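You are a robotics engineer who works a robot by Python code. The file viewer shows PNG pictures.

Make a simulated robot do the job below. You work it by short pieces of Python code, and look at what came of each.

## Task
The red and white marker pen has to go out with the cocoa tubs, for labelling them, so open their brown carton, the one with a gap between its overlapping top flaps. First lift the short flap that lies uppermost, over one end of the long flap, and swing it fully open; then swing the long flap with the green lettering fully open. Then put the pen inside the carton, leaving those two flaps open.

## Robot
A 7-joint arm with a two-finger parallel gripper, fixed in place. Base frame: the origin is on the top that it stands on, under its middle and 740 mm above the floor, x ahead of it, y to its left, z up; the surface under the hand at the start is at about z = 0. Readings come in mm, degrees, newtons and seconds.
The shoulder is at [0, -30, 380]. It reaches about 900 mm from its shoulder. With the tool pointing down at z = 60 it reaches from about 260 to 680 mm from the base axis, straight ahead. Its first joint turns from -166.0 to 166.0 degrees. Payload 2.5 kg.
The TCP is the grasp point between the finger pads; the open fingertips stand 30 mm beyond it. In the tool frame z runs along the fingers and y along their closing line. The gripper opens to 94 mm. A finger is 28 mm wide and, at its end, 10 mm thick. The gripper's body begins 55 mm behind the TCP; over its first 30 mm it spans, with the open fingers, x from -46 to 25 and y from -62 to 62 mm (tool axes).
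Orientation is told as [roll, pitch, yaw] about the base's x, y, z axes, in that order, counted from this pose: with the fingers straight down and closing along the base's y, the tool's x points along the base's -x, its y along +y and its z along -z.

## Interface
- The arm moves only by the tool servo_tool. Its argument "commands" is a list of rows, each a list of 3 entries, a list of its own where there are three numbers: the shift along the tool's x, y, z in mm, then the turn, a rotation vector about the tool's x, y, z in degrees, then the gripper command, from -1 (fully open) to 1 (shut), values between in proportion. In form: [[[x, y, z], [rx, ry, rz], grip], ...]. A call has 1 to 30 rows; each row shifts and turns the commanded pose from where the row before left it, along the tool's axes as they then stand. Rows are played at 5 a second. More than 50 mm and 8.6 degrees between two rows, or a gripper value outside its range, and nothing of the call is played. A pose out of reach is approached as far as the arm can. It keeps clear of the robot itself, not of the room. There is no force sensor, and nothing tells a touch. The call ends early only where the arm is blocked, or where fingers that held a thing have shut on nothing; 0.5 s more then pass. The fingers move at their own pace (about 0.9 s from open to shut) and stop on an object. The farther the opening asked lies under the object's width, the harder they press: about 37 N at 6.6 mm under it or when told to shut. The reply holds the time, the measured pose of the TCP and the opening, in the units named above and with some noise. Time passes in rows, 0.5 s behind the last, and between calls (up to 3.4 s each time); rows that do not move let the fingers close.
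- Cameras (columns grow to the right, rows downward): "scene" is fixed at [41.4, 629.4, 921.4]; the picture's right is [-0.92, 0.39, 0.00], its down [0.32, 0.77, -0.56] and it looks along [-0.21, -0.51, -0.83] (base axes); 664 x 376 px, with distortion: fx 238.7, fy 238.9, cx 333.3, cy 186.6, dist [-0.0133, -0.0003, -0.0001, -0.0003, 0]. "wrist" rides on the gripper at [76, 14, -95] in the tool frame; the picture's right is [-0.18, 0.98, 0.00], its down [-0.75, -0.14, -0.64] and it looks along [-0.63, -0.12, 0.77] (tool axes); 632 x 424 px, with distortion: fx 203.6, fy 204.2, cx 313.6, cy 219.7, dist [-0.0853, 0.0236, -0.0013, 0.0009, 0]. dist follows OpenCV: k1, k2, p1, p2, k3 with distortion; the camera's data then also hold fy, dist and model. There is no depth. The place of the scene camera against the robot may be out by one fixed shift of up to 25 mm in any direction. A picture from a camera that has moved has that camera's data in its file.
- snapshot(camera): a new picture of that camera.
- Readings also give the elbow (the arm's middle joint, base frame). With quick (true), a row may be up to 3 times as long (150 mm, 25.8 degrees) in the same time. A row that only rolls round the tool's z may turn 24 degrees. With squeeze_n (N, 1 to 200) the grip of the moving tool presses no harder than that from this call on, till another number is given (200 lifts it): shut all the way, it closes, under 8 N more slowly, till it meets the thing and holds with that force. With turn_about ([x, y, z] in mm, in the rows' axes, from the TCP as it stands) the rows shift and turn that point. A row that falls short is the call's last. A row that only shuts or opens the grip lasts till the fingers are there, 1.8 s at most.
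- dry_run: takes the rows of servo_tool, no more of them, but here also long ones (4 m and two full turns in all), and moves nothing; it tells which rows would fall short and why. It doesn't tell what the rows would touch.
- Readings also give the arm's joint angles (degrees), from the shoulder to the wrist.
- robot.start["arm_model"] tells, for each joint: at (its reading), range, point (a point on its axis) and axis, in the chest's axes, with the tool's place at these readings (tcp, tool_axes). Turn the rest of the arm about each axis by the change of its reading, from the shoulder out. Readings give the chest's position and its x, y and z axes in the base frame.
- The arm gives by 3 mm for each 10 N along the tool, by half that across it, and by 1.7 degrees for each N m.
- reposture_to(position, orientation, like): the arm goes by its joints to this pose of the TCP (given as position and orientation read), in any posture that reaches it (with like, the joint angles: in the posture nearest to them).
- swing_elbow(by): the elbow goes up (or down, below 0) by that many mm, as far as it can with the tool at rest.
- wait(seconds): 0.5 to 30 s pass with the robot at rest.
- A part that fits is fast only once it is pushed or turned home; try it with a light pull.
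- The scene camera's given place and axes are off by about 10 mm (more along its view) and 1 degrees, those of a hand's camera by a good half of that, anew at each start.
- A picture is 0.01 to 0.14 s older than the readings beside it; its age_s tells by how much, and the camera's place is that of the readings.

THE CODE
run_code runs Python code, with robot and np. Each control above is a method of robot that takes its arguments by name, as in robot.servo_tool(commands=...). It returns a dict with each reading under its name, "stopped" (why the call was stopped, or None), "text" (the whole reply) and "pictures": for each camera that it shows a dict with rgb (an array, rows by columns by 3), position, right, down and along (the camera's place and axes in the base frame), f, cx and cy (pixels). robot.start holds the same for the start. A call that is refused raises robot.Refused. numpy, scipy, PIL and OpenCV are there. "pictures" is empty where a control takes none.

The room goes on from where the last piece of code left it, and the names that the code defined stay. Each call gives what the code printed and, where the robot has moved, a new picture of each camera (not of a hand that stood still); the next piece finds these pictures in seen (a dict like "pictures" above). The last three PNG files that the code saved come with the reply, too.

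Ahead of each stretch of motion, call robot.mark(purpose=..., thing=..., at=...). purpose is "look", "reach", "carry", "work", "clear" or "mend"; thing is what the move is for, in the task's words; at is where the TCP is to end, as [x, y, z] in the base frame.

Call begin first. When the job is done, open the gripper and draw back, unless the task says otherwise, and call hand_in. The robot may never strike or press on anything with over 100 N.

Request:
begin()

```text
The code runs in /workdir/runs/start0.
time_s: 0.0
position: [445.4, -108.3, 494.0]
orientation: [0.0, 0.0, 0.0]
opening: 93.9
joint angles: [11.5, 14.3, 2.1, 86.7, -0.5, 79.0, -9.3]
elbow: [123.4, -54.5, 723.8]
chest position: [0.4, 0.2, 380.0]
chest axes: [[1.0, -0.0004, 0.0], [0.0004, 1.0, 0.0], [0.0, 0.0, 1.0]]
at 0 s; pictures: scene, wrist
```

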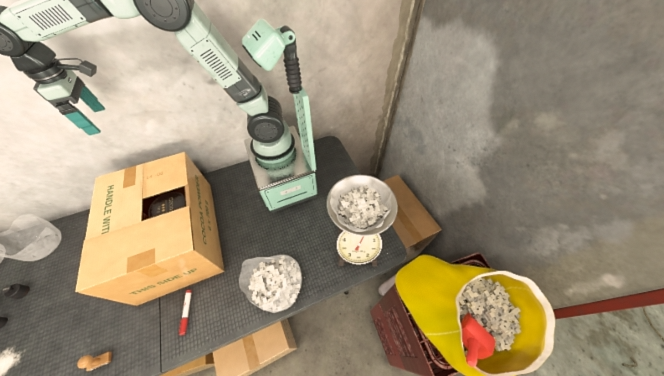

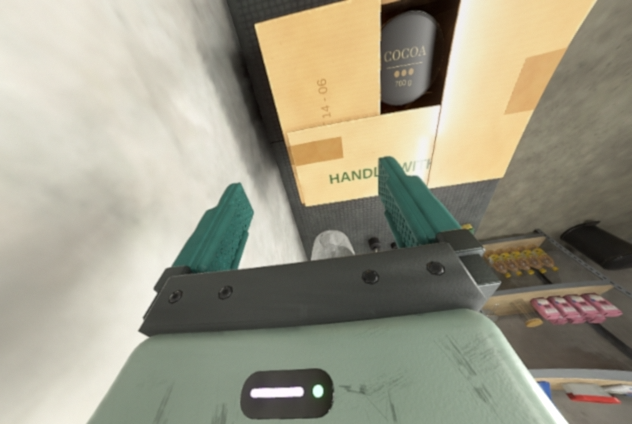

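```python
from PIL import Image
import cv2
S=robot.start
print(S.keys())
for k,v in S.items():
    if k!='pictures': print(k,v)
for c,p in S['pictures'].items():
    print(c,{k:v for k,v in p.items() if k!='rgb'})
def crop(p,box,s,name):
    im=Image.fromarray(p['rgb']).crop(box); im=im.resize((im.width*s,im.height*s),Image.BICUBIC); im.save(name)
crop(S['pictures']['scene'],(50,130,270,350),5,'a.png')
crop(S['pictures']['wrist'],(230,0,632,260),3,'b.png')
```

```text
dict_keys(['stopped', 'text', 'time_s', 'position', 'orientation', 'opening', 'joint angles', 'elbow', 'chest position', 'chest axes', 'pictures', 'arm_model'])
stopped None
text time_s: 0.0
position: [445.4, -108.3, 494.0]
orientation: [0.0, 0.0, 0.0]
opening: 93.9
joint angles: [11.5, 14.3, 2.1, 86.7, -0.5, 79.0, -9.3]
elbow: [123.4, -54.5, 723.8]
chest position: [0.4, 0.2, 380.0]
chest axes: [[1.0, -0.0004, 0.0], [0.0004, 1.0, 0.0], [0.0, 0.0, 1.0]]
time_s 0.0
position [445.4, -108.3, 494.0]
orientation [0.0, 0.0, 0.0]
opening 93.9
joint angles [11.5, 14.3, 2.1, 86.7, -0.5, 79.0, -9.3]
elbow [123.4, -54.5, 723.8]
chest position [0.4, 0.2, 380.0]
chest axes [[1.0, -0.0004, 0.0], [0.0004, 1.0, 0.0], [0.0, 0.0, 1.0]]
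arm_model {'at': [11.52, 14.27, 2.14, 86.71, -0.54, 79.03, -9.32], 'range': [[-164.0, 164.0], [-84.0, 118.0], [-147.0, 147.0], [2.0, 147.0], [-164.0, 164.0], [-115.0, 115.0], [-172.0, 172.0]], 'point': [[0.0, -30.0, -110.0], [0.0, -30.0, 0.0], [26.5, -35.4, 106.3], [124.0, -53.9, 345.3], [231.5, -71.9, 362.1], [445.1, -107.0, 320.1], [445.1, -107.0, 250.1]], 'axis': [[0.0, 0.0, -1.0], [0.1997, 0.9798, 0.0], [0.2415, -0.0492, 0.9691], [0.1641, 0.9864, 0.0092], [0.9687, -0.1594, -0.1903], [0.1624, 0.9867, 0.0], [0.0001, 0.0, -1.0]], 'slides': [False, False, False, False, False, False, False], 'tcp': [445.1, -107.0, 115.1], 'tool_axes': [[-1.0, 0.0004, -0.0001], [0.0004, 1.0, 0.0], [0.0001, 0.0, -1.0]]}
scene {'position': array([ 41.4, 629.4, 921.4]), 'right': array([-0.9229,  0.3851,  0.    ]), 'down': array([ 0.3196,  0.7659, -0.5579]), 'along': array([-0.2148, -0.5148, -0.8299]), 'f': 238.7, 'cx': 333.3, 'cy': 186.6, 'fy': 238.9, 'dist': array([-0.0133, -0.0003, -0.0001, -0.0003,  0.    ]), 'model': 'radial', 'age_s': 0.075}
wrist {'position': array([369.8, -94.8, 589.7]), 'right': array([0.1835, 0.9831, 0.0019]), 'down': array([ 0.7531, -0.1419,  0.6424]), 'along': array([ 0.6318, -0.1165, -0.7664]), 'f': 203.6, 'cx': 313.6, 'cy': 219.7, 'fy': 204.2, 'dist': array([-0.0853,  0.0236, -0.0013,  0.0009,  0.    ]), 'model': 'radial', 'age_s': 0.033}
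at 0 s; pictures: a.png, b.png
```

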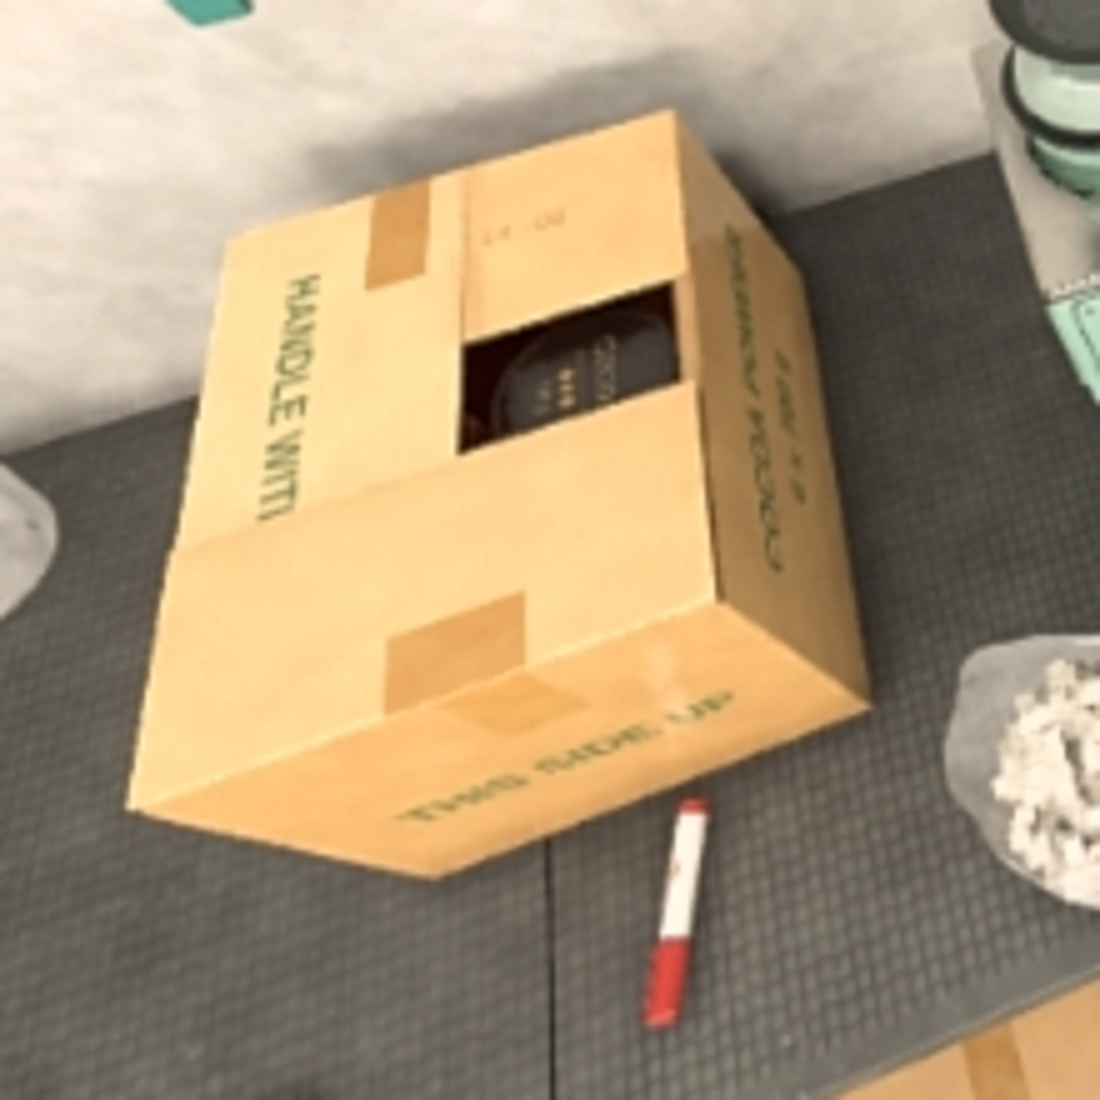

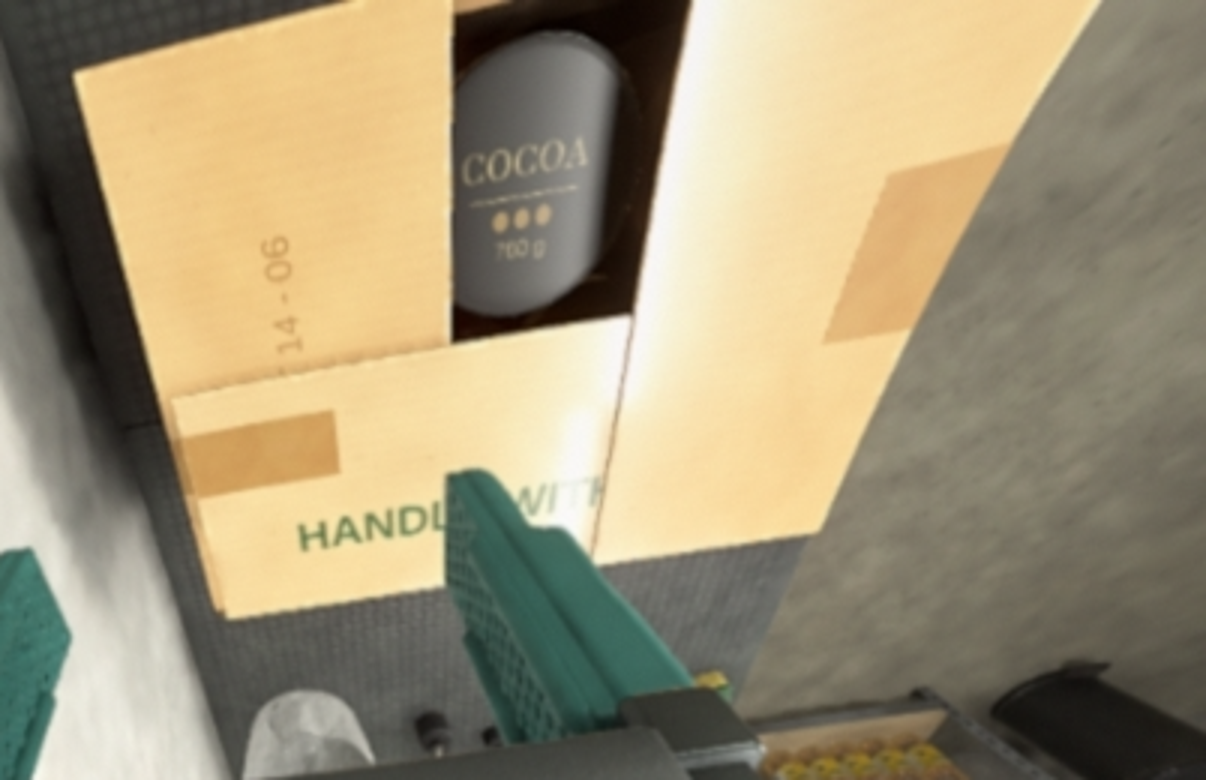

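```python
def ray(p,u,v):
    K=np.array([[p['f'],0,p['cx']],[0,p['fy'],p['cy']],[0,0,1.]])
    xy=cv2.undistortPointsIter(np.array([[[u,v]]],float),K,p['dist'],None,None,(3,100,1e-9))[0,0]
    d=p['right']*xy[0]+p['down']*xy[1]+p['along']
    return np.array(p['position'],float),d/np.linalg.norm(d)
def proj(p,P):
    P=np.atleast_2d(np.array(P,float))-p['position']
    c=np.stack([P@p['right'],P@p['down'],P@p['along']],1)
    K=np.array([[p['f'],0,p['cx']],[0,p['fy'],p['cy']],[0,0,1.]])
    return cv2.projectPoints(c,np.zeros(3),np.zeros(3),K,p['dist'])[0][:,0]
def tri(rs):
    A=np.zeros((3,3));b=np.zeros(3)
    for o,d in rs:
        M=np.eye(3)-np.outer(d,d);A+=M;b+=M@o
    X=np.linalg.solve(A,b)
    return X,[np.linalg.norm(np.cross(X-o,d)) for o,d in rs]
def onz(p,u,v,z):
    o,d=ray(p,u,v);return o+d*(z-o[2])/d[2]
def un(box,s,u,v): return (box[0]+(u+.5)/s-.5, box[1]+(v+.5)/s-.5)
np.set_printoptions(precision=1,suppress=True)
sc=S['pictures']['scene'];wr=S['pictures']['wrist']
F={'A':((672,110),(76,74)),'B':((228,240),(222,615)),'C':((127,806),(820,530)),'G1':((463,342),(452,343)),'G2':((458,455),(632,315)),'Ufar':((172,552),(595,565)),
't1':((366,290),(340,472)),'t2':((425,272),(333,410)),'t3':((386,638),(823,343)),'t4':((525,591),(888,175))}
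for k,(a,b) in F.items():
    print(k,*tri([ray(sc,*un((50,130),5,*a)),ray(wr,*un((230,0),3,*b))]))
for k,a in {'b1':(870,706),'b2':(436,880),'b3':(803,275),'pen0':(695,800),'pen1':(660,1025)}.items():
    print(k,onz(sc,*un((50,130),5,*a),0 if k[0]=='b' else 8))
```

```text
A [ 326.2 -159.3  245.6] [np.float64(3.7618826794590925), np.float64(3.761882679459153)]
B [ 631.1 -162.2  231.5] [np.float64(9.565626951713213), np.float64(9.565626951713238)]
C [628.  252.9 239.6] [np.float64(8.252542712111012), np.float64(8.252542712111001)]
G1 [469.5  -0.1 237.5] [np.float64(6.621621304219916), np.float64(6.621621304219868)]
G2 [468.6  93.5 241.2] [np.float64(5.652133265390509), np.float64(5.652133265390484)]
Ufar [627.5  98.8 240.3] [np.float64(7.182081126151435), np.float64(7.182081126151386)]
t1 [530.6 -67.5 241.3] [np.float64(6.832833163379654), np.float64(6.832833163379516)]
t2 [492.5 -67.7 242.7] [np.float64(6.708792157009186), np.float64(6.708792157009194)]
t3 [502.  204.9 240.7] [np.float64(7.744282941136229), np.float64(7.744282941136194)]
t4 [428.7 204.1 239.9] [np.float64(6.729216840364257), np.float64(6.729216840364419)]
b1 [332.2 251.5   0. ]
b2 [634.6 256.9   0. ]
b3 [ 331.7 -175.    -0. ]
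pen0 [456.6 274.    8. ]
pen1 [489.  410.6   8. ]
at 0 s; pictures: none, as the robot has not moved
```

```python
print('tub',tri([ray(sc,*un((50,130),5,567,390)),ray(wr,*un((230,0),3,522,218))]))
def avg(cam,n=6):
    ps=[robot.snapshot(camera=cam)['pictures'][cam] for i in range(n)]
    p=dict(ps[-1]); p['rgb']=np.mean([q['rgb'] for q in ps],0).round().astype(np.uint8)
    for k in ('position','right','down','along'): p[k]=np.mean([q[k] for q in ps],0)
    return p
sc0=avg('scene'); wr0=avg('wrist')
crop(sc0,(0,0,180,150),6,'a.png')
def ortho(p,x0,x1,y0,y1,z,s,name,step=50):
    xs=np.arange(x0,x1,1/s); ys=np.arange(y1,y0,-1/s)
    X,Y=np.meshgrid(xs,ys); P=np.stack([X.ravel(),Y.ravel(),np.full(X.size,z)],1)-p['position']
    c=np.stack([P@p['right'],P@p['down'],P@p['along']],1); x=c[:,0]/c[:,2]; y=c[:,1]/c[:,2]; r2=x*x+y*y
    k1,k2,p1,p2,k3=p['dist']; f=1+k1*r2+k2*r2*r2
    u=(x*f+2*p1*x*y+p2*(r2+2*x*x))*p['f']+p['cx']; v=(y*f+p1*(r2+2*y*y)+2*p2*x*y)*p['fy']+p['cy']
    u[c[:,2]<1]=-10
    im=cv2.remap(p['rgb'],u.reshape(X.shape).astype('f4'),v.reshape(X.shape).astype('f4'),cv2.INTER_CUBIC)
    ov=im.copy()
    for gx in range(int(np.ceil(x0/step))*step,x1,step):
        cv2.line(ov,(int((gx-x0)*s),0),(int((gx-x0)*s),im.shape[0]),(0,200,255),1); 
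    for gy in range(int(np.ceil(y0/step))*step,y1,step):
        cv2.line(ov,(0,int((y1-gy)*s)),(im.shape[1],int((y1-gy)*s)),(0,200,255),1)
    im=cv2.addWeighted(im,.7,ov,.3,0)
    for gx in range(int(np.ceil(x0/step))*step,x1,step): cv2.putText(im,str(gx),(int((gx-x0)*s)+2,12),0,.4,(0,255,255))
    for gy in range(int(np.ceil(y0/step))*step,y1,step): cv2.putText(im,str(gy),(2,int((y1-gy)*s)-2),0,.4,(0,255,255))
    Image.fromarray(im).save(name)
ortho(sc0,-200,1050,-300,560,0,1,'b.png')
crop(wr0,(0,0,632,424),2,'c.png')
```

```text
tub (array([419.9,  43.5, 210.4]), [np.float64(6.298012491248092), np.float64(6.298012491248102)])
at 0 s; pictures: a.png, b.png, c.png
```

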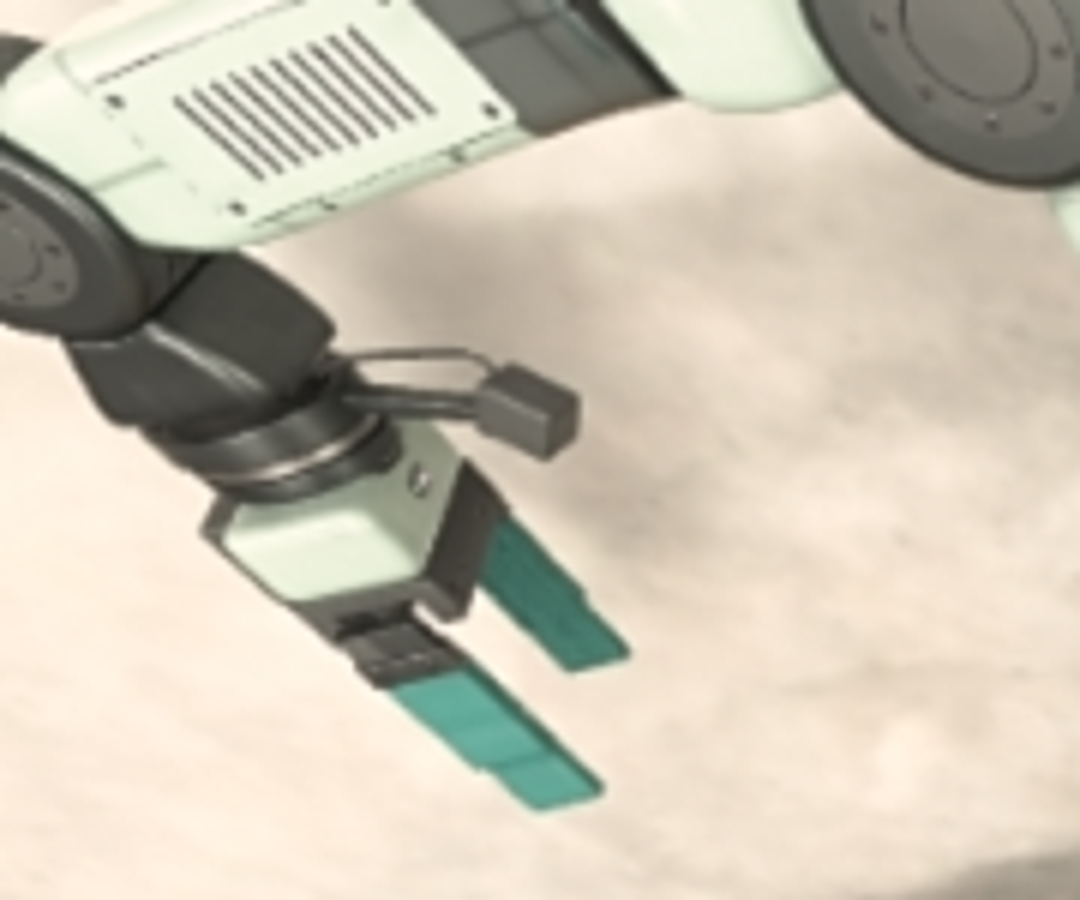

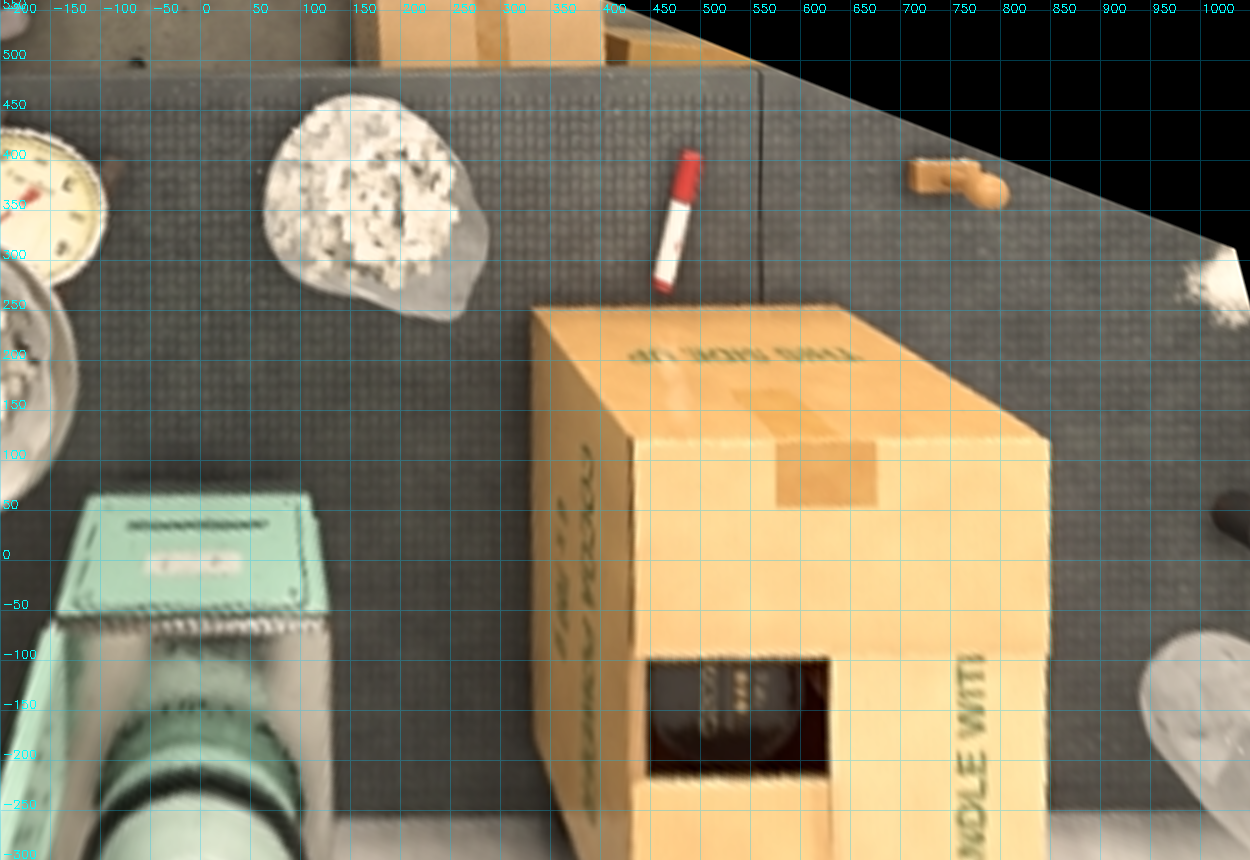

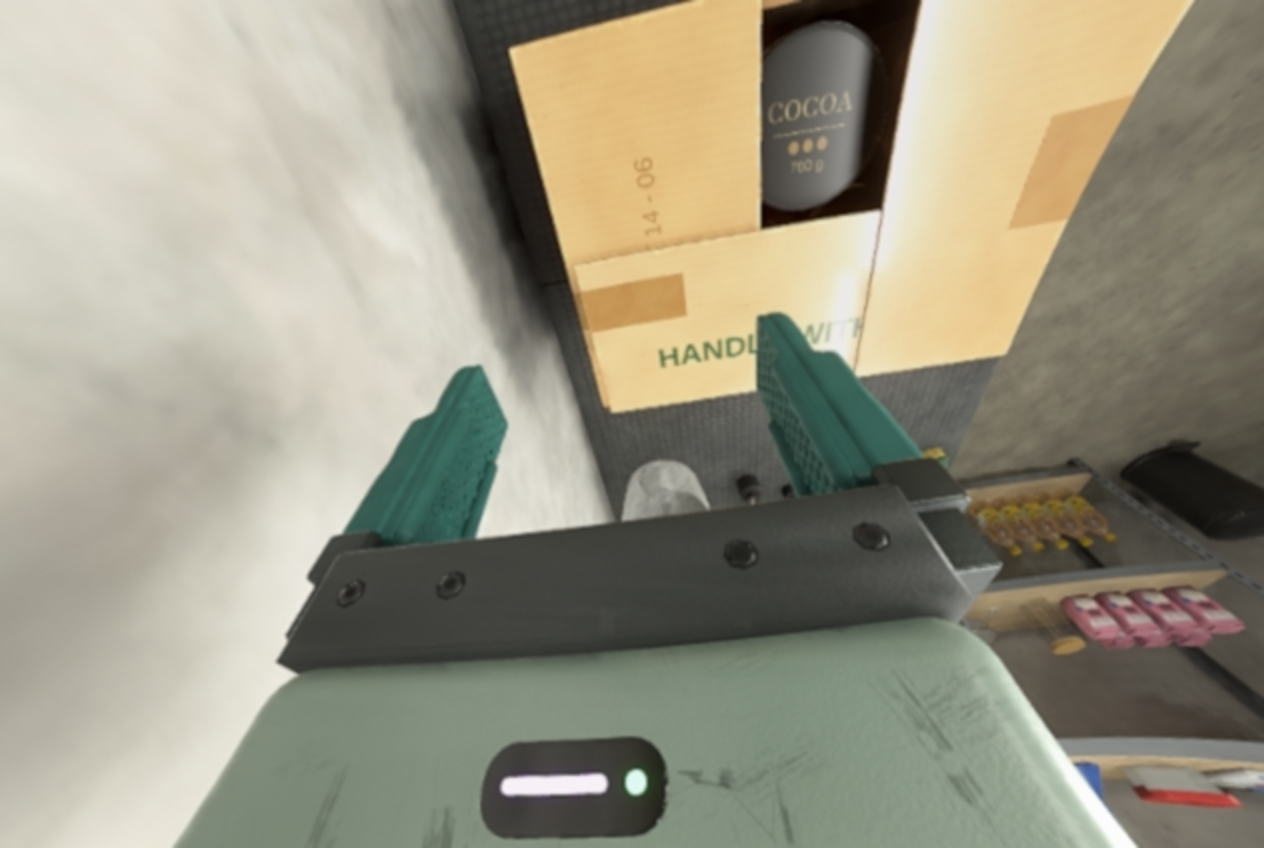

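```python
from scipy.spatial.transform import Rotation as Rot, Slerp
from scipy.interpolate import PchipInterpolator, CubicSpline
R0=np.diag([-1.,1,-1])
def RR(r,p,y): return Rot.from_euler('xyz',[r,p,y],degrees=True).as_matrix()@R0
def ori(R): return Rot.from_matrix(R@R0.T).as_euler('xyz',degrees=True)
def rx(a): return Rot.from_euler('x',a,degrees=True).as_matrix()
def ry(a): return Rot.from_euler('y',a,degrees=True).as_matrix()
def rz(a): return Rot.from_euler('z',a,degrees=True).as_matrix()
cur={'p':np.array(S['position']),'R':RR(*S['orientation']),'g':-1.,'r':S}
def rows_of(poses):
    p,R=cur['p'],cur['R'];rows=[]
    for q,Q,g in poses:
        rows.append([[float(v) for v in R.T@(q-p)],[float(v) for v in Rot.from_matrix(R.T@Q).as_rotvec(degrees=True)],float(np.clip(g,-1,1))]);p,R=q,Q
    return rows
def timed(dense,v=40,w=7.5,acc=.4,dec=.35):
    # dense: list of (p,R,g); resample with eased ends
    d=[0]
    for a,b in zip(dense[:-1],dense[1:]):
        vv=v(b[0]) if callable(v) else v
        d.append(d[-1]+max(np.linalg.norm(b[0]-a[0])/vv,np.degrees(Rot.from_matrix(a[1].T@b[1]).magnitude())/w,1e-6))
    d=np.array(d);L=d[-1];n=1
    while True:
        st=np.array([min(1,acc*(i+1),dec*(n-i)) for i in range(n)])
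        if st.sum()>=L:break
        n+=1
    s=np.minimum(np.cumsum(st)*L/st.sum(),L)
    P=np.array([a[0] for a in dense]);G=np.array([a[2] for a in dense]);sl=Slerp(d,Rot.from_matrix([a[1] for a in dense]))
    return [(np.array([np.interp(t,d,P[:,k]) for k in range(3)]),sl(t).as_matrix(),np.interp(t,d,G)) for t in s]
def bez(P,t):
    P=[np.array(p,float) for p in P]
    while len(P)>1: P=[a*(1-t)+b*t for a,b in zip(P[:-1],P[1:])]
    return P[0]
def seg(P,Ra,Rb,ga,gb,t0=0,t1=1,n=80):
    sl=Slerp([0,1],Rot.from_matrix([Ra,Rb]))
    return [(bez(P,t),sl(np.clip((t-t0)/(t1-t0),0,1)).as_matrix(),ga+(gb-ga)*t) for t in np.linspace(0,1,n)]
def play(poses,**kw):
    for i in range(0,len(poses),30):
        ch=poses[i:i+30]
        r=robot.servo_tool(commands=rows_of(ch),**kw)
        cur.update(p=ch[-1][0].copy(),R=ch[-1][1].copy(),g=ch[-1][2],r=r)
        e=np.array(r['position'])-cur['p']; ea=Rot.from_matrix(RR(*r['orientation'])@cur['R'].T).as_rotvec(degrees=True)
        print(r['text']);print('err',e,ea,'stopped',r['stopped'])
        if r['stopped']:
            cur.update(p=np.array(r['position']),R=RR(*r['orientation']));break
    return r
def tips(p,R,op):
    return np.array([p+R@np.array([a,b*op/2,30]) for b in(-1,1) for a in(14,-14)])
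T=tips(cur['p'],cur['R'],94)
print('scene x6',(proj(sc0,T)+.5)*6-.5); print('wrist x2',(proj(wr0,T)+.5)*2-.5)
FT=np.array([0,-47.,30])   # inner tip corner of the lower finger
R1=rx(55)@R0
print(R1[:,2],R1@FT)
pre=np.array([415,45,290])-R1@FT
pl=timed(seg([cur['p'],[430,-60,420],pre],R0,R1,-1,-1))
print(len(pl),pre); print(robot.dry_run(commands=rows_of(pl)))
```

```text
scene x6 [[664.2 674.8]
 [601.5 689.6]
 [643.1 797.8]
 [575.6 814.8]]
wrist x2 [[490.9 366.8]
 [518.3 428. ]
 [762.2 320. ]
 [760.7 390.9]]
[ 0.   0.8 -0.6] [  0.   -2.4 -55.7]
10 [415.   47.4 345.7]
{'stopped': None, 'text': 'every row is in reach', 'every row is in reach': '', 'pictures': {}}
at 0 s; pictures: scene, wrist
```

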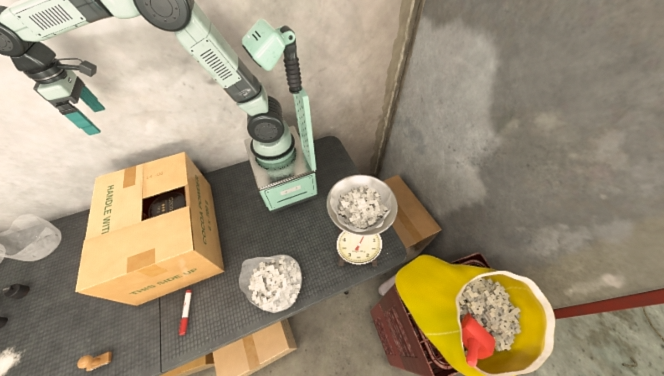

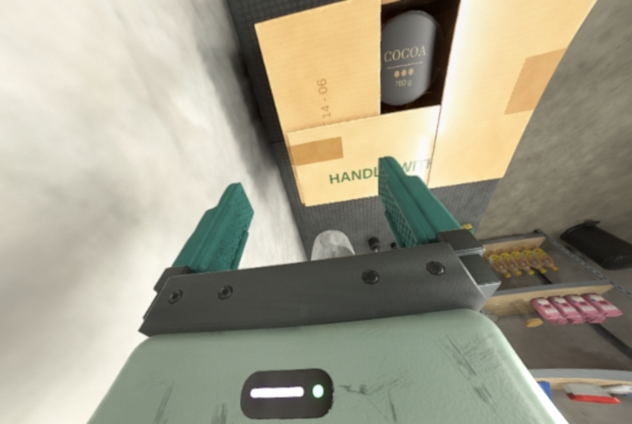

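```python
robot.mark(purpose='reach',thing='uppermost short flap',at=[415,112,280])
r=play(pl)
sc1=avg('scene');wr1=avg('wrist')
crop(wr1,(0,0,632,424),2,'a.png');crop(sc1,(20,60,280,320),4,'b.png')
```

```text
time_s: 2.4
position: [414.0, 48.6, 346.4]
orientation: [54.8, -0.2, 0.2]
opening: 93.9
joint angles: [23.5, 26.2, 14.0, 115.5, 54.1, 65.6, -46.1]
elbow: [182.1, -103.2, 692.0]
joints allow a turn about the tool's z of: [220.0, -230.0]
chest position: [0.4, 0.2, 380.0]
chest axes: [[1.0, 0.0, 0.0], [0.0, 1.0, 0.0], [0.0, 0.0, 1.0]]
err [-1.   1.2  0.7] [-0.2 -0.2  0.2] stopped None
at 2 s; pictures: scene, wrist, a.png, b.png
```

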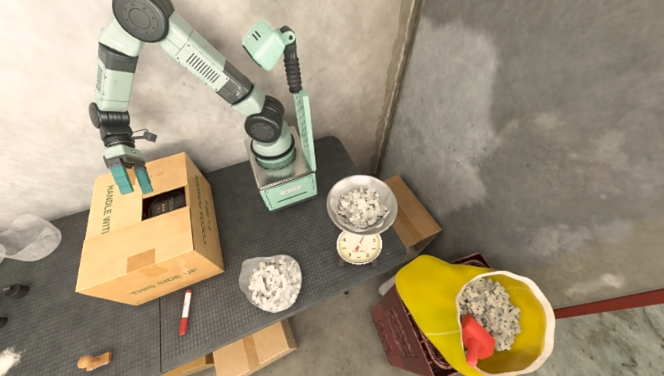

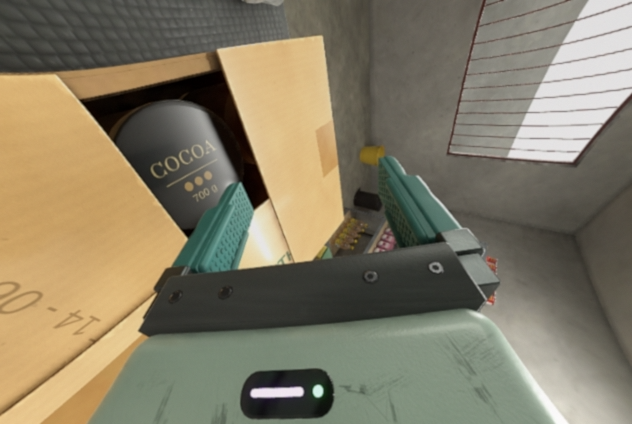

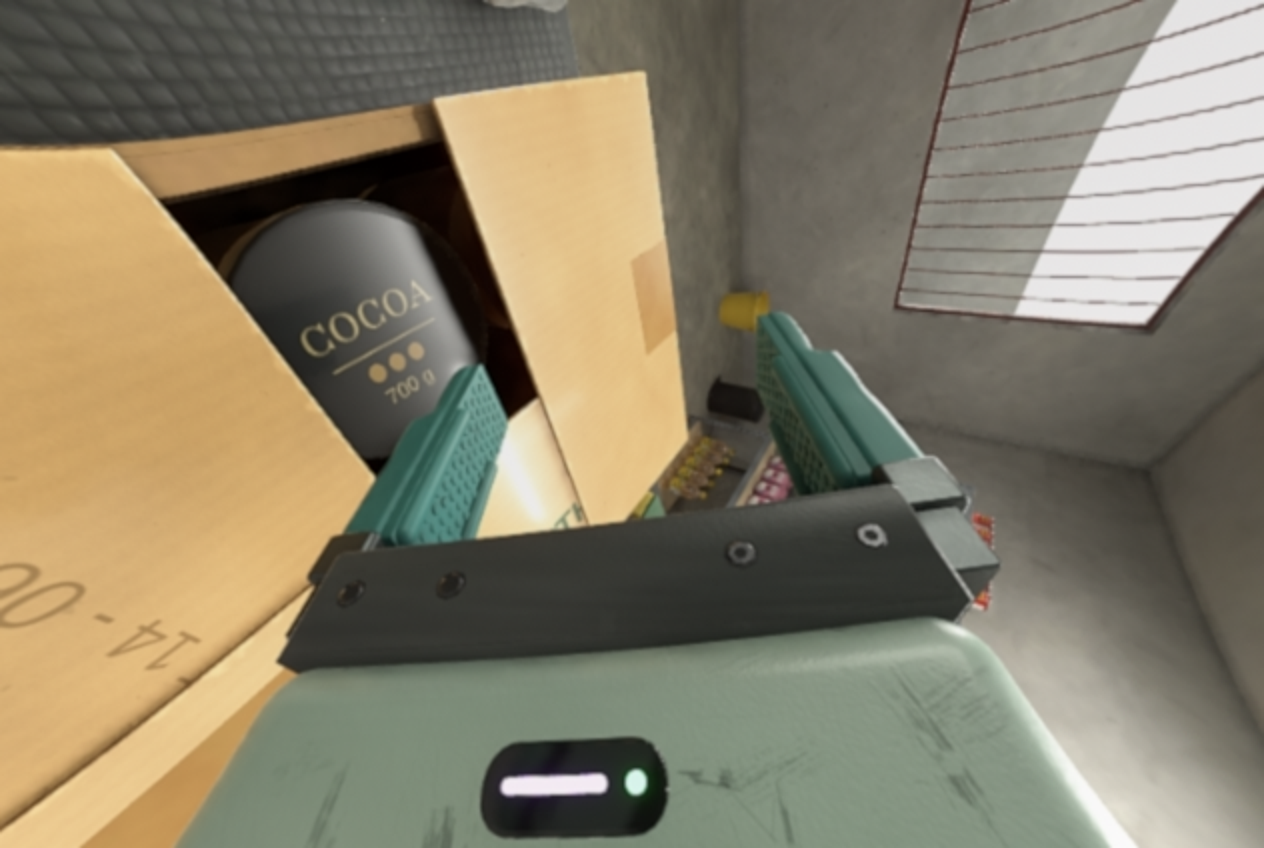

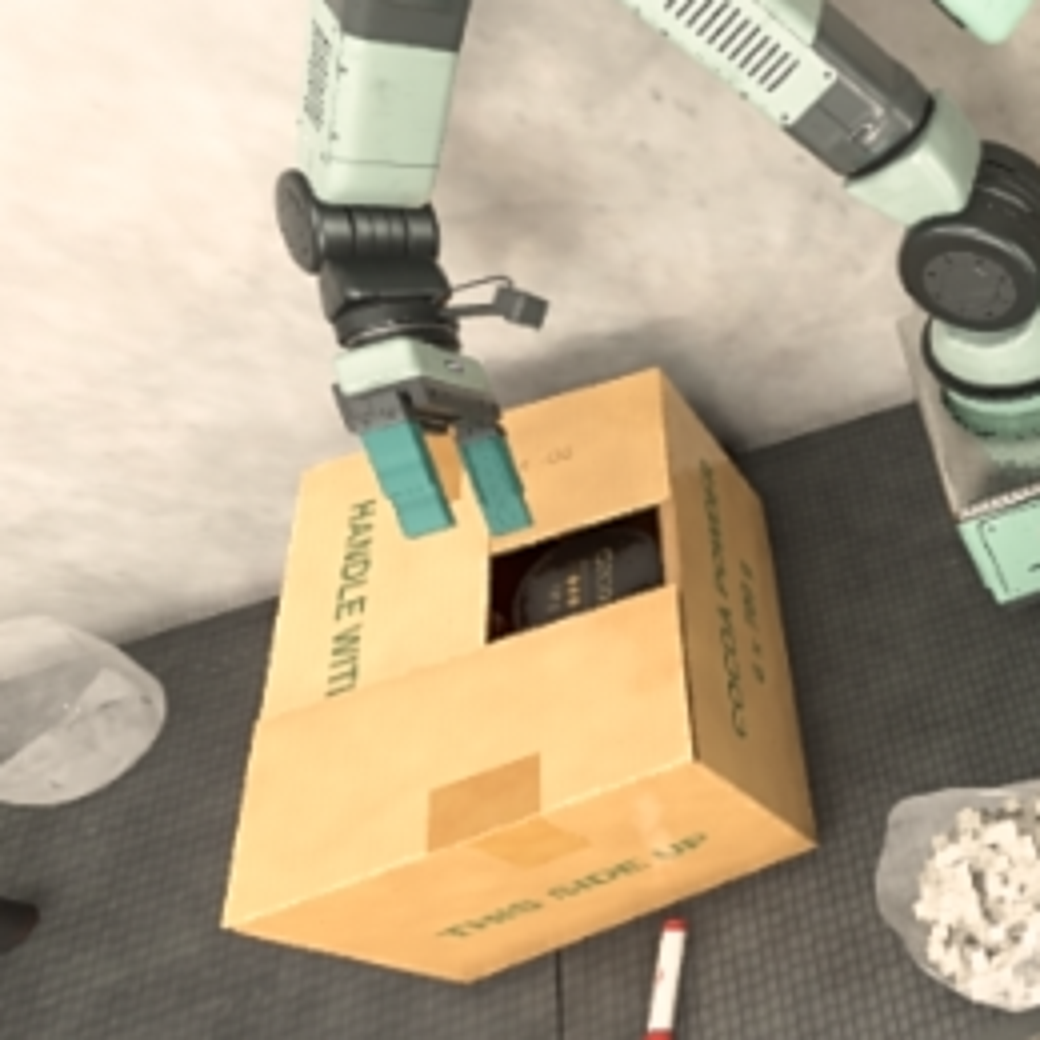

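```python
from scipy.optimize import least_squares
# nominal wrist camera in the tool frame
CW=np.array([wr0['right'],wr0['down'],wr0['along']]).T
camR=R0.T@CW; camP=np.array([76.,14,-95])
def toolpose(p):
    R=np.array([p['right'],p['down'],p['along']]).T@camR.T
    return p['position']-R@camP,R
def fix(p,x):
    q=dict(p)
    if p['rgb'].shape[1]==632:
        _,R=toolpose(p); D=Rot.from_rotvec(R@x[3:6],degrees=True).as_matrix(); q['position']=p['position']+R@x[0:3]
    else:
        D=Rot.from_rotvec(x[9:12],degrees=True).as_matrix(); q['position']=p['position']+x[6:9]
    for k in('right','down','along'): q[k]=D@p[k]
    return q
w2=lambda u,v: un((0,0),2,u,v); s5=lambda u,v: un((50,130),5,u,v)
V={'w0':wr0,'w1':wr1,'s':sc0}
OB=[]
for k,a in dict(A=(510,50),B=(609,412),C=(1006,354),G1=(762,228),G2=(881,210),tub=(808,146),t3=(1010,229),t4=(1052,117),t1=(686,315),t2=(682,273),Uf=(857,377)).items(): OB.append(('w0',k,w2(*a)))
for k,a in dict(Un=(434,99),D=(645,72),C=(688,438),G2=(539,398),tub=(397,362),t4=(631,260),t3=(647,355),Ln=(110,149)).items(): OB.append(('w1',k,w2(*a)))
for k,a in dict(A=(672,110),B=(228,240),C=(127,806),G1=(463,342),G2=(458,455),Uf=(172,552),t1=(366,290),t2=(425,272),t3=(386,638),t4=(525,591),tub=(567,390),D=(716,600),Un=(695,380),Ln=(690,273)).items(): OB.append(('s',k,s5(*a)))
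KN=[]
T0=tips(*toolpose(wr0),94);T1=tips(*toolpose(wr1),94)
for P,a in zip(T0,[(482,365),(508,425),(758,316),(757,388)]): KN.append(('w0',P,w2(*a)))
for P,a in zip(T0,[(631,656),(569,672),(605,790),(540,807)]): KN.append(('s',P,un((0,0),6,*a)))
for P,a in zip(T1,[(531,522),(492,534),(455,524),(408,538)]): KN.append(('s',P,un((20,60),4,*a)))
def solve():
    names=sorted({o[1] for o in OB})
    X0=[tri([ray(V[v],*uv) for v,k,uv in OB if k==n])[0] for n in names]
    def res(x):
        C={k:fix(p,x) for k,p in V.items()}; X=dict(zip(names,x[12:].reshape(-1,3)))
        r=[(proj(C[v],X[k])[0]-uv)/.7 for v,k,uv in OB]+[(proj(C[v],P)[0]-uv)/.8 for v,P,uv in KN]
        r+=[(proj(C['s'],[X['D'][0],X['D'][1],0])[0]-s5(870,706))/1.5,(proj(C['s'],[X['C'][0],X['C'][1],0])[0]-s5(436,880))/1.5]
        return np.concatenate(r+[x[0:3]/4,x[3:6]/.5,x[6:9]/15,x[9:12]/.8])
    s=least_squares(res,np.concatenate([np.zeros(12),np.ravel(X0)]),loss='soft_l1')
    print('cal',s.x[:12],'rms',np.sqrt(np.mean(s.fun**2)),np.abs(s.fun).max())
    X=dict(zip(names,s.x[12:].reshape(-1,3)))
    for k in X: print(k,X[k])
    return s.x[:12],X
cal,X=solve()
```

```text
cal [ -2.2  -1.2   0.1  -0.8  -0.1  -0.5 -11.2   8.5  -9.3  -0.1  -0.2  -0. ] rms 0.5785595295510196 2.27131883907127
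A [ 324.4 -161.5  227. ]
B [ 630.1 -156.3  226.9]
C [624.7 261.4 236.9]
D [321.8 262.  233.9]
G1 [467.6   5.9 228.8]
G2 [466.5 101.2 234.4]
Ln [323.1   5.  226.1]
Uf [624.8 106.  237. ]
Un [321.9 102.9 234.5]
t1 [530.8 -63.7 232.1]
t2 [492.  -63.6 232.7]
t3 [498.5 214.  236.4]
t4 [424.4 213.4 234.8]
tub [417.8  50.4 201.3]
at 2 s; pictures: none, as the robot has not moved
```

```python
o=R1@FT
pl=timed(seg([cur['p'],np.array([418,78,232])-o,np.array([420,85,217])-o,np.array([420,119,217])-o],R1,R1,-1,-1),v=26)
print(len(pl));r=play(pl)
wr2=avg('wrist',3);crop(wr2,(60,60,400,340),3,'a.png')
```

```text
7
time_s: 4.1
position: [419.9, 122.9, 272.9]
orientation: [54.8, -0.1, 0.2]
opening: 93.9
joint angles: [17.0, 35.6, 18.5, 118.1, 62.8, 51.5, -53.2]
elbow: [232.4, -90.0, 656.7]
joints allow a turn about the tool's z of: [230.0, -230.0]
chest position: [0.4, 0.2, 380.0]
chest axes: [[1.0, 0.0, 0.0], [0.0, 1.0, 0.0], [0.0, 0.0, 1.0]]
err [-0.1  1.5  0.2] [-0.2 -0.1  0.2] stopped None
at 4 s; pictures: scene, wrist, a.png
```

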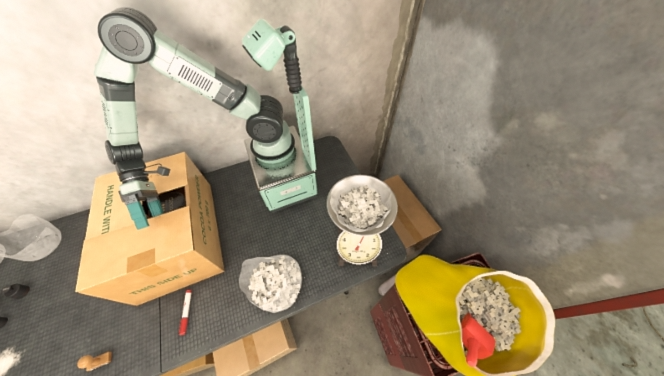

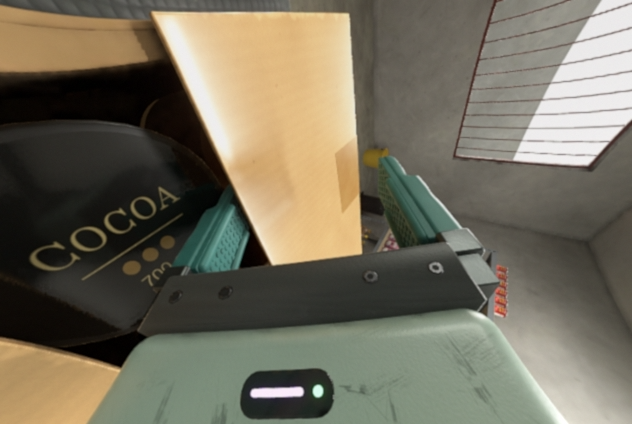

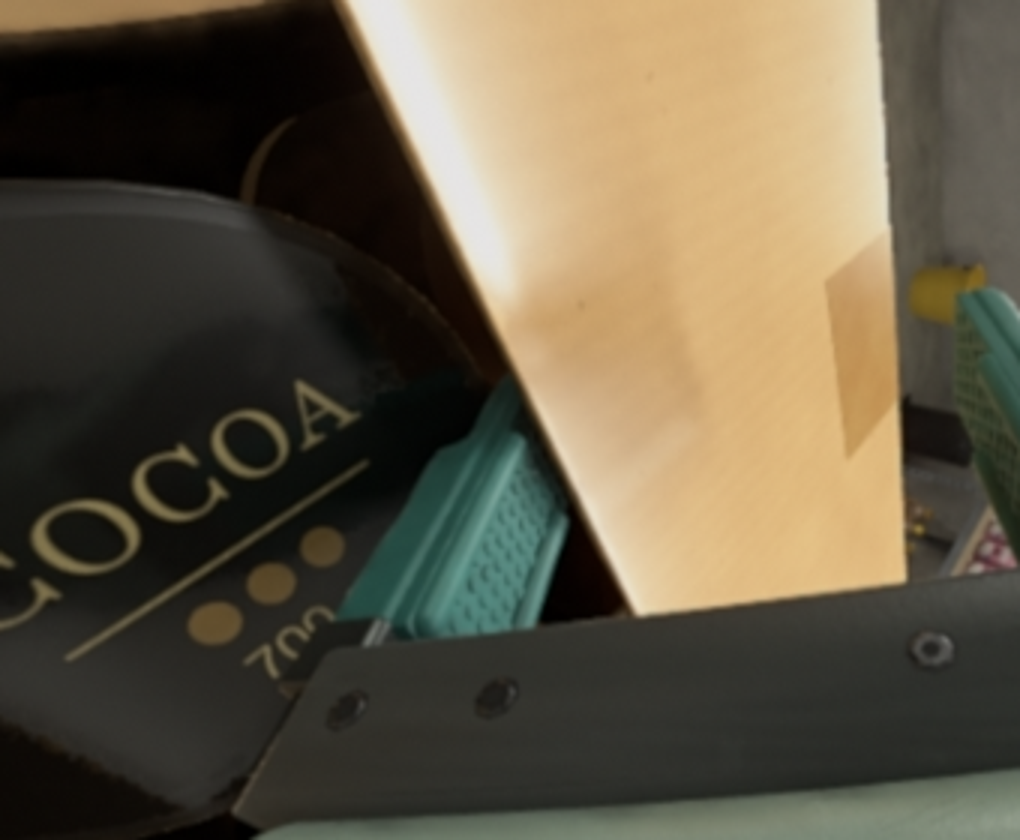

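```python
V['w2']=wr2; c3=lambda u,v: un((60,60),3,u,v)
OB+=[('w2','Un',(151,12.5)),('w2','D',(349,13)),('w2','tub',c3(271,583)),('w2','t4',c3(826,282)),('w2','t3',c3(846,459))]
cal,X=solve()
H1=np.array([420,261,233.])
def arc1(a0,a1,n=100):
    out=[]
    for a in np.linspace(a0,a1,n):
        rad=np.interp(a,[-6.4,10,45,270],[142.9,135,124,124]); th=np.interp(a,[30,115,180,250],[55,42,20,0])
        R=rx(th)@R0; t=H1+rad*np.array([0,-np.cos(np.radians(a)),np.sin(np.radians(a))])
        out.append((t-R@FT,R,-1))
    return out
pl=timed(arc1(-6.4,115),v=18); print(len(pl),pl[-1][0],robot.dry_run(commands=rows_of(pl))['text'])
print(robot.dry_run(commands=rows_of(timed(arc1(-6.4,240),v=30)))['text'])
```

```text
cal [ -1.9  -1.5   0.6  -1.   -0.3  -0.5 -12.8   8.   -7.8   0.1  -0.3   0. ] rms 0.5903190862648697 2.439541785533237
A [ 325.1 -161.   226.2]
B [ 630.8 -155.8  226.8]
C [625.6 262.2 237.4]
D [322.1 262.6 234.7]
G1 [468.3   6.4 228.7]
G2 [467.1 101.8 234.1]
Ln [323.3   5.6 225.9]
Uf [625.5 106.7 237.4]
Un [322.3 104.2 233.4]
t1 [531.4 -63.1 232. ]
t2 [492.6 -63.1 232.5]
t3 [499.3 214.7 235.9]
t4 [425.  213.7 235.7]
tub [418.5  51.2 200.6]
18 [420.  328.3 399.1] every row is in reach
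every row is in reach
at 4 s; pictures: scene, wrist
```

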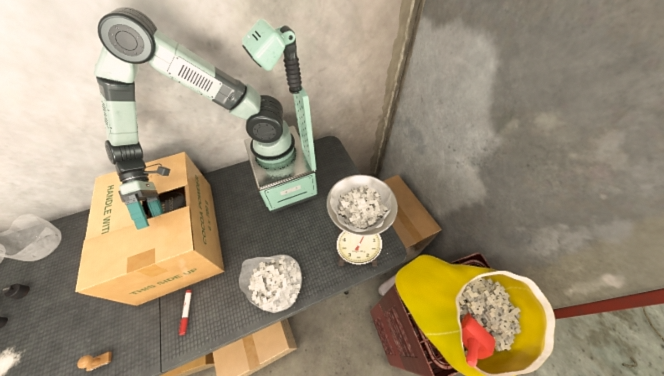

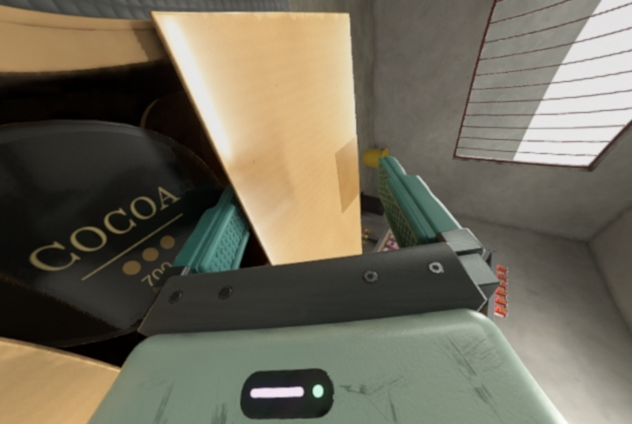

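```python
pl=timed(arc1(-6.4,110),v=18)
robot.mark(purpose='work',thing='uppermost short flap',at=[float(v) for v in pl[-1][0]])
r=play(pl)
sc3=avg('scene',3);wr3=avg('wrist',3);crop(sc3,(0,100,280,376),4,'a.png');crop(wr3,(0,0,632,424),2,'b.png')
```

```text
time_s: 8.2
position: [419.3, 318.6, 405.0]
orientation: [42.6, 0.0, 0.0]
opening: 93.9
joint angles: [-11.2, 24.2, 20.1, 100.1, 43.9, 43.9, -0.8]
elbow: [174.3, 18.8, 699.0]
joints allow a turn about the tool's z of: [180.0, -250.0]
chest position: [0.4, 0.2, 380.0]
chest axes: [[1.0, 0.0, 0.0], [0.0, 1.0, 0.0], [0.0, 0.0, 1.0]]
err [-0.7  1.1  1.5] [-0.2  0.   0. ] stopped None
at 8 s; pictures: scene, wrist, a.png, b.png
```

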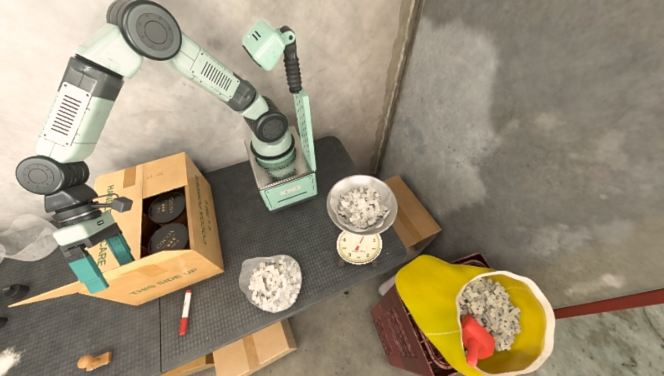

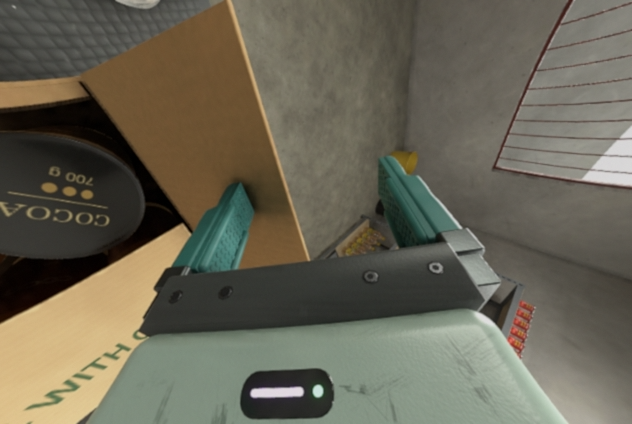

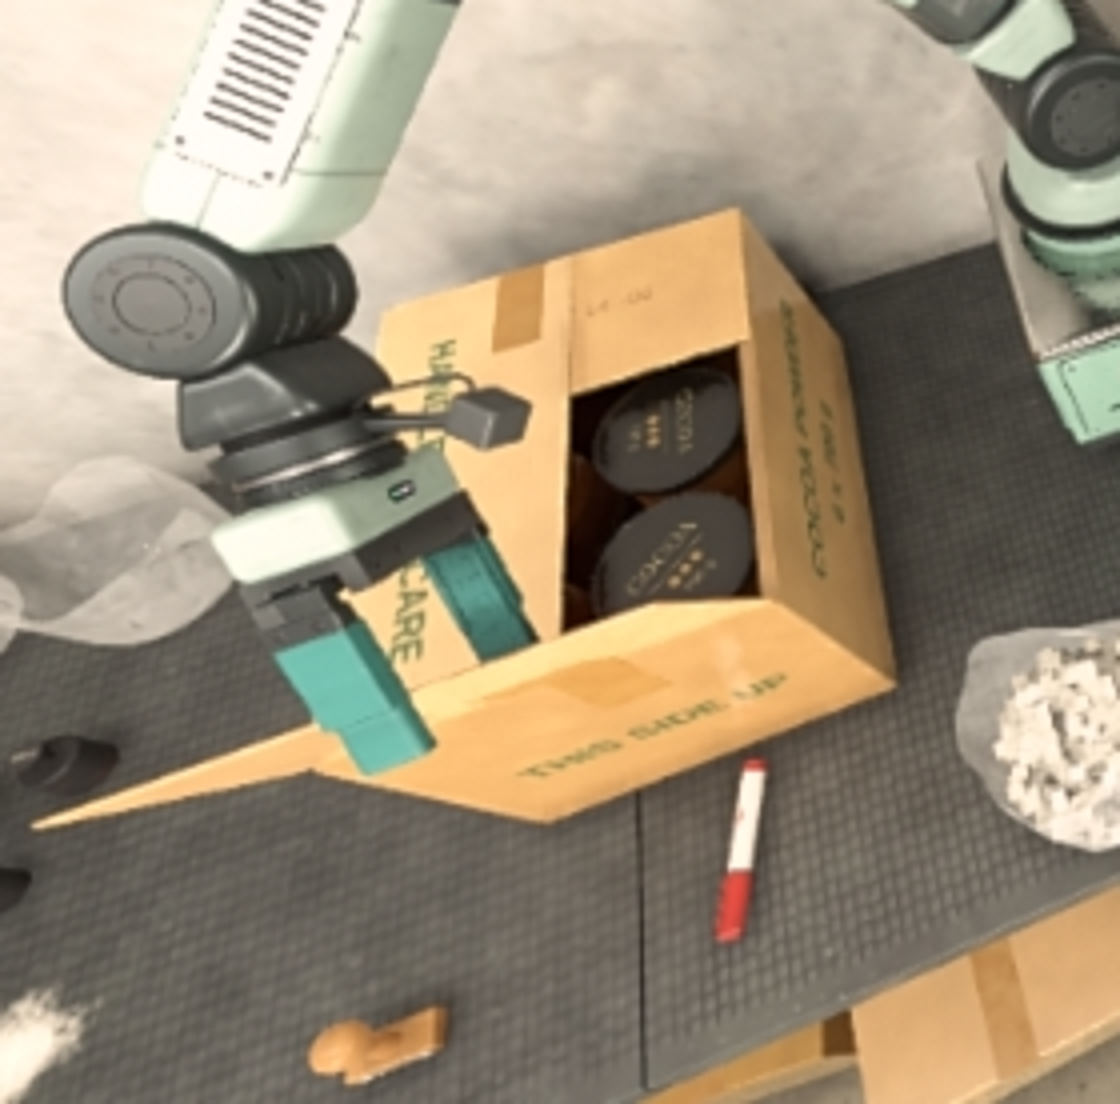

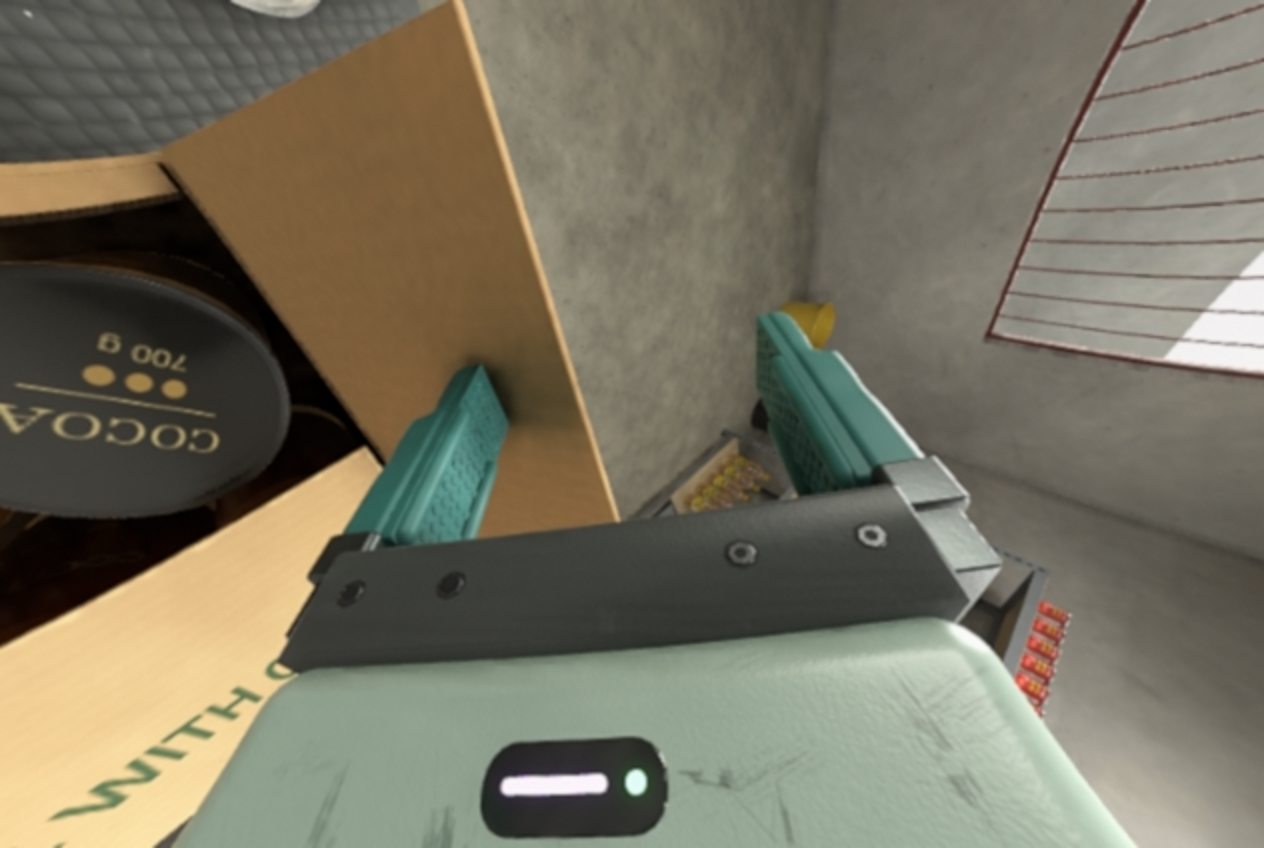

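```python
def lag(r,a):
    e=np.array(r['position'])-cur['p']; return -(e@np.array([0,np.sin(np.radians(a)),np.cos(np.radians(a))]))
def boxshift(p):
    a=cv2.cvtColor(sc0['rgb'][215:280,205:232],cv2.COLOR_RGB2GRAY).astype('f4');b=cv2.cvtColor(p['rgb'][215:280,205:232],cv2.COLOR_RGB2GRAY).astype('f4')
    c,M=cv2.findTransformECC(a,b,np.eye(2,3,dtype='f4'),cv2.MOTION_TRANSLATION); return round(c,3),M[:,2]
robot.mark(purpose='work',thing='uppermost short flap',at=[float(v) for v in arc1(179,180,2)[-1][0]])
a=110
for b in (132,154,176):
    r=play(timed(arc1(a,b),v=20,acc=.6,dec=.6)); a=b
    bs=boxshift(r['pictures']['scene']) if 'scene' in r['pictures'] else boxshift(avg('scene',1))
    print('>>>',a,lag(r,a),bs)
    if r['stopped'] or lag(r,a)>3 or np.abs(bs[1]).max()>.5: break
sc4=avg('scene',3);wr4=avg('wrist',3);crop(sc4,(0,100,280,376),4,'a.png');crop(wr4,(0,0,632,424),2,'b.png')
```

```text
time_s: 9.4
position: [419.1, 365.0, 379.0]
orientation: [36.2, -0.3, 0.0]
opening: 93.9
joint angles: [-21.9, 29.0, 15.6, 93.8, 33.9, 41.4, 11.5]
elbow: [187.3, 61.1, 682.4]
joints allow a turn about the tool's z of: [170.0, -250.0]
chest position: [0.4, 0.2, 380.0]
chest axes: [[1.0, 0.0, 0.0], [0.0, 1.0, 0.0], [0.0, 0.0, 1.0]]
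err [-0.9  0.9  1.9] [-0.  -0.3 -0. ] stopped None
>>> 132 0.6093038609485548 (0.998, array([0.1, 0. ], dtype=float32))
time_s: 10.6
position: [419.7, 399.1, 339.8]
orientation: [28.7, -0.2, 0.1]
opening: 93.9
joint angles: [-31.9, 35.2, 9.6, 87.1, 24.9, 42.0, 22.4]
elbow: [202.5, 102.2, 657.6]
joints allow a turn about the tool's z of: [170.0, -250.0]
chest position: [0.4, 0.2, 380.0]
chest axes: [[1.0, 0.0, 0.0], [0.0, 1.0, 0.0], [0.0, 0.0, 1.0]]
err [-0.3 -0.1  3.5] [-0.1 -0.2  0.1] stopped None
>>> 154 3.192025472542593 (0.981, array([ 0.1, -0.5], dtype=float32))
at 11 s; pictures: scene, wrist, a.png, b.png
```

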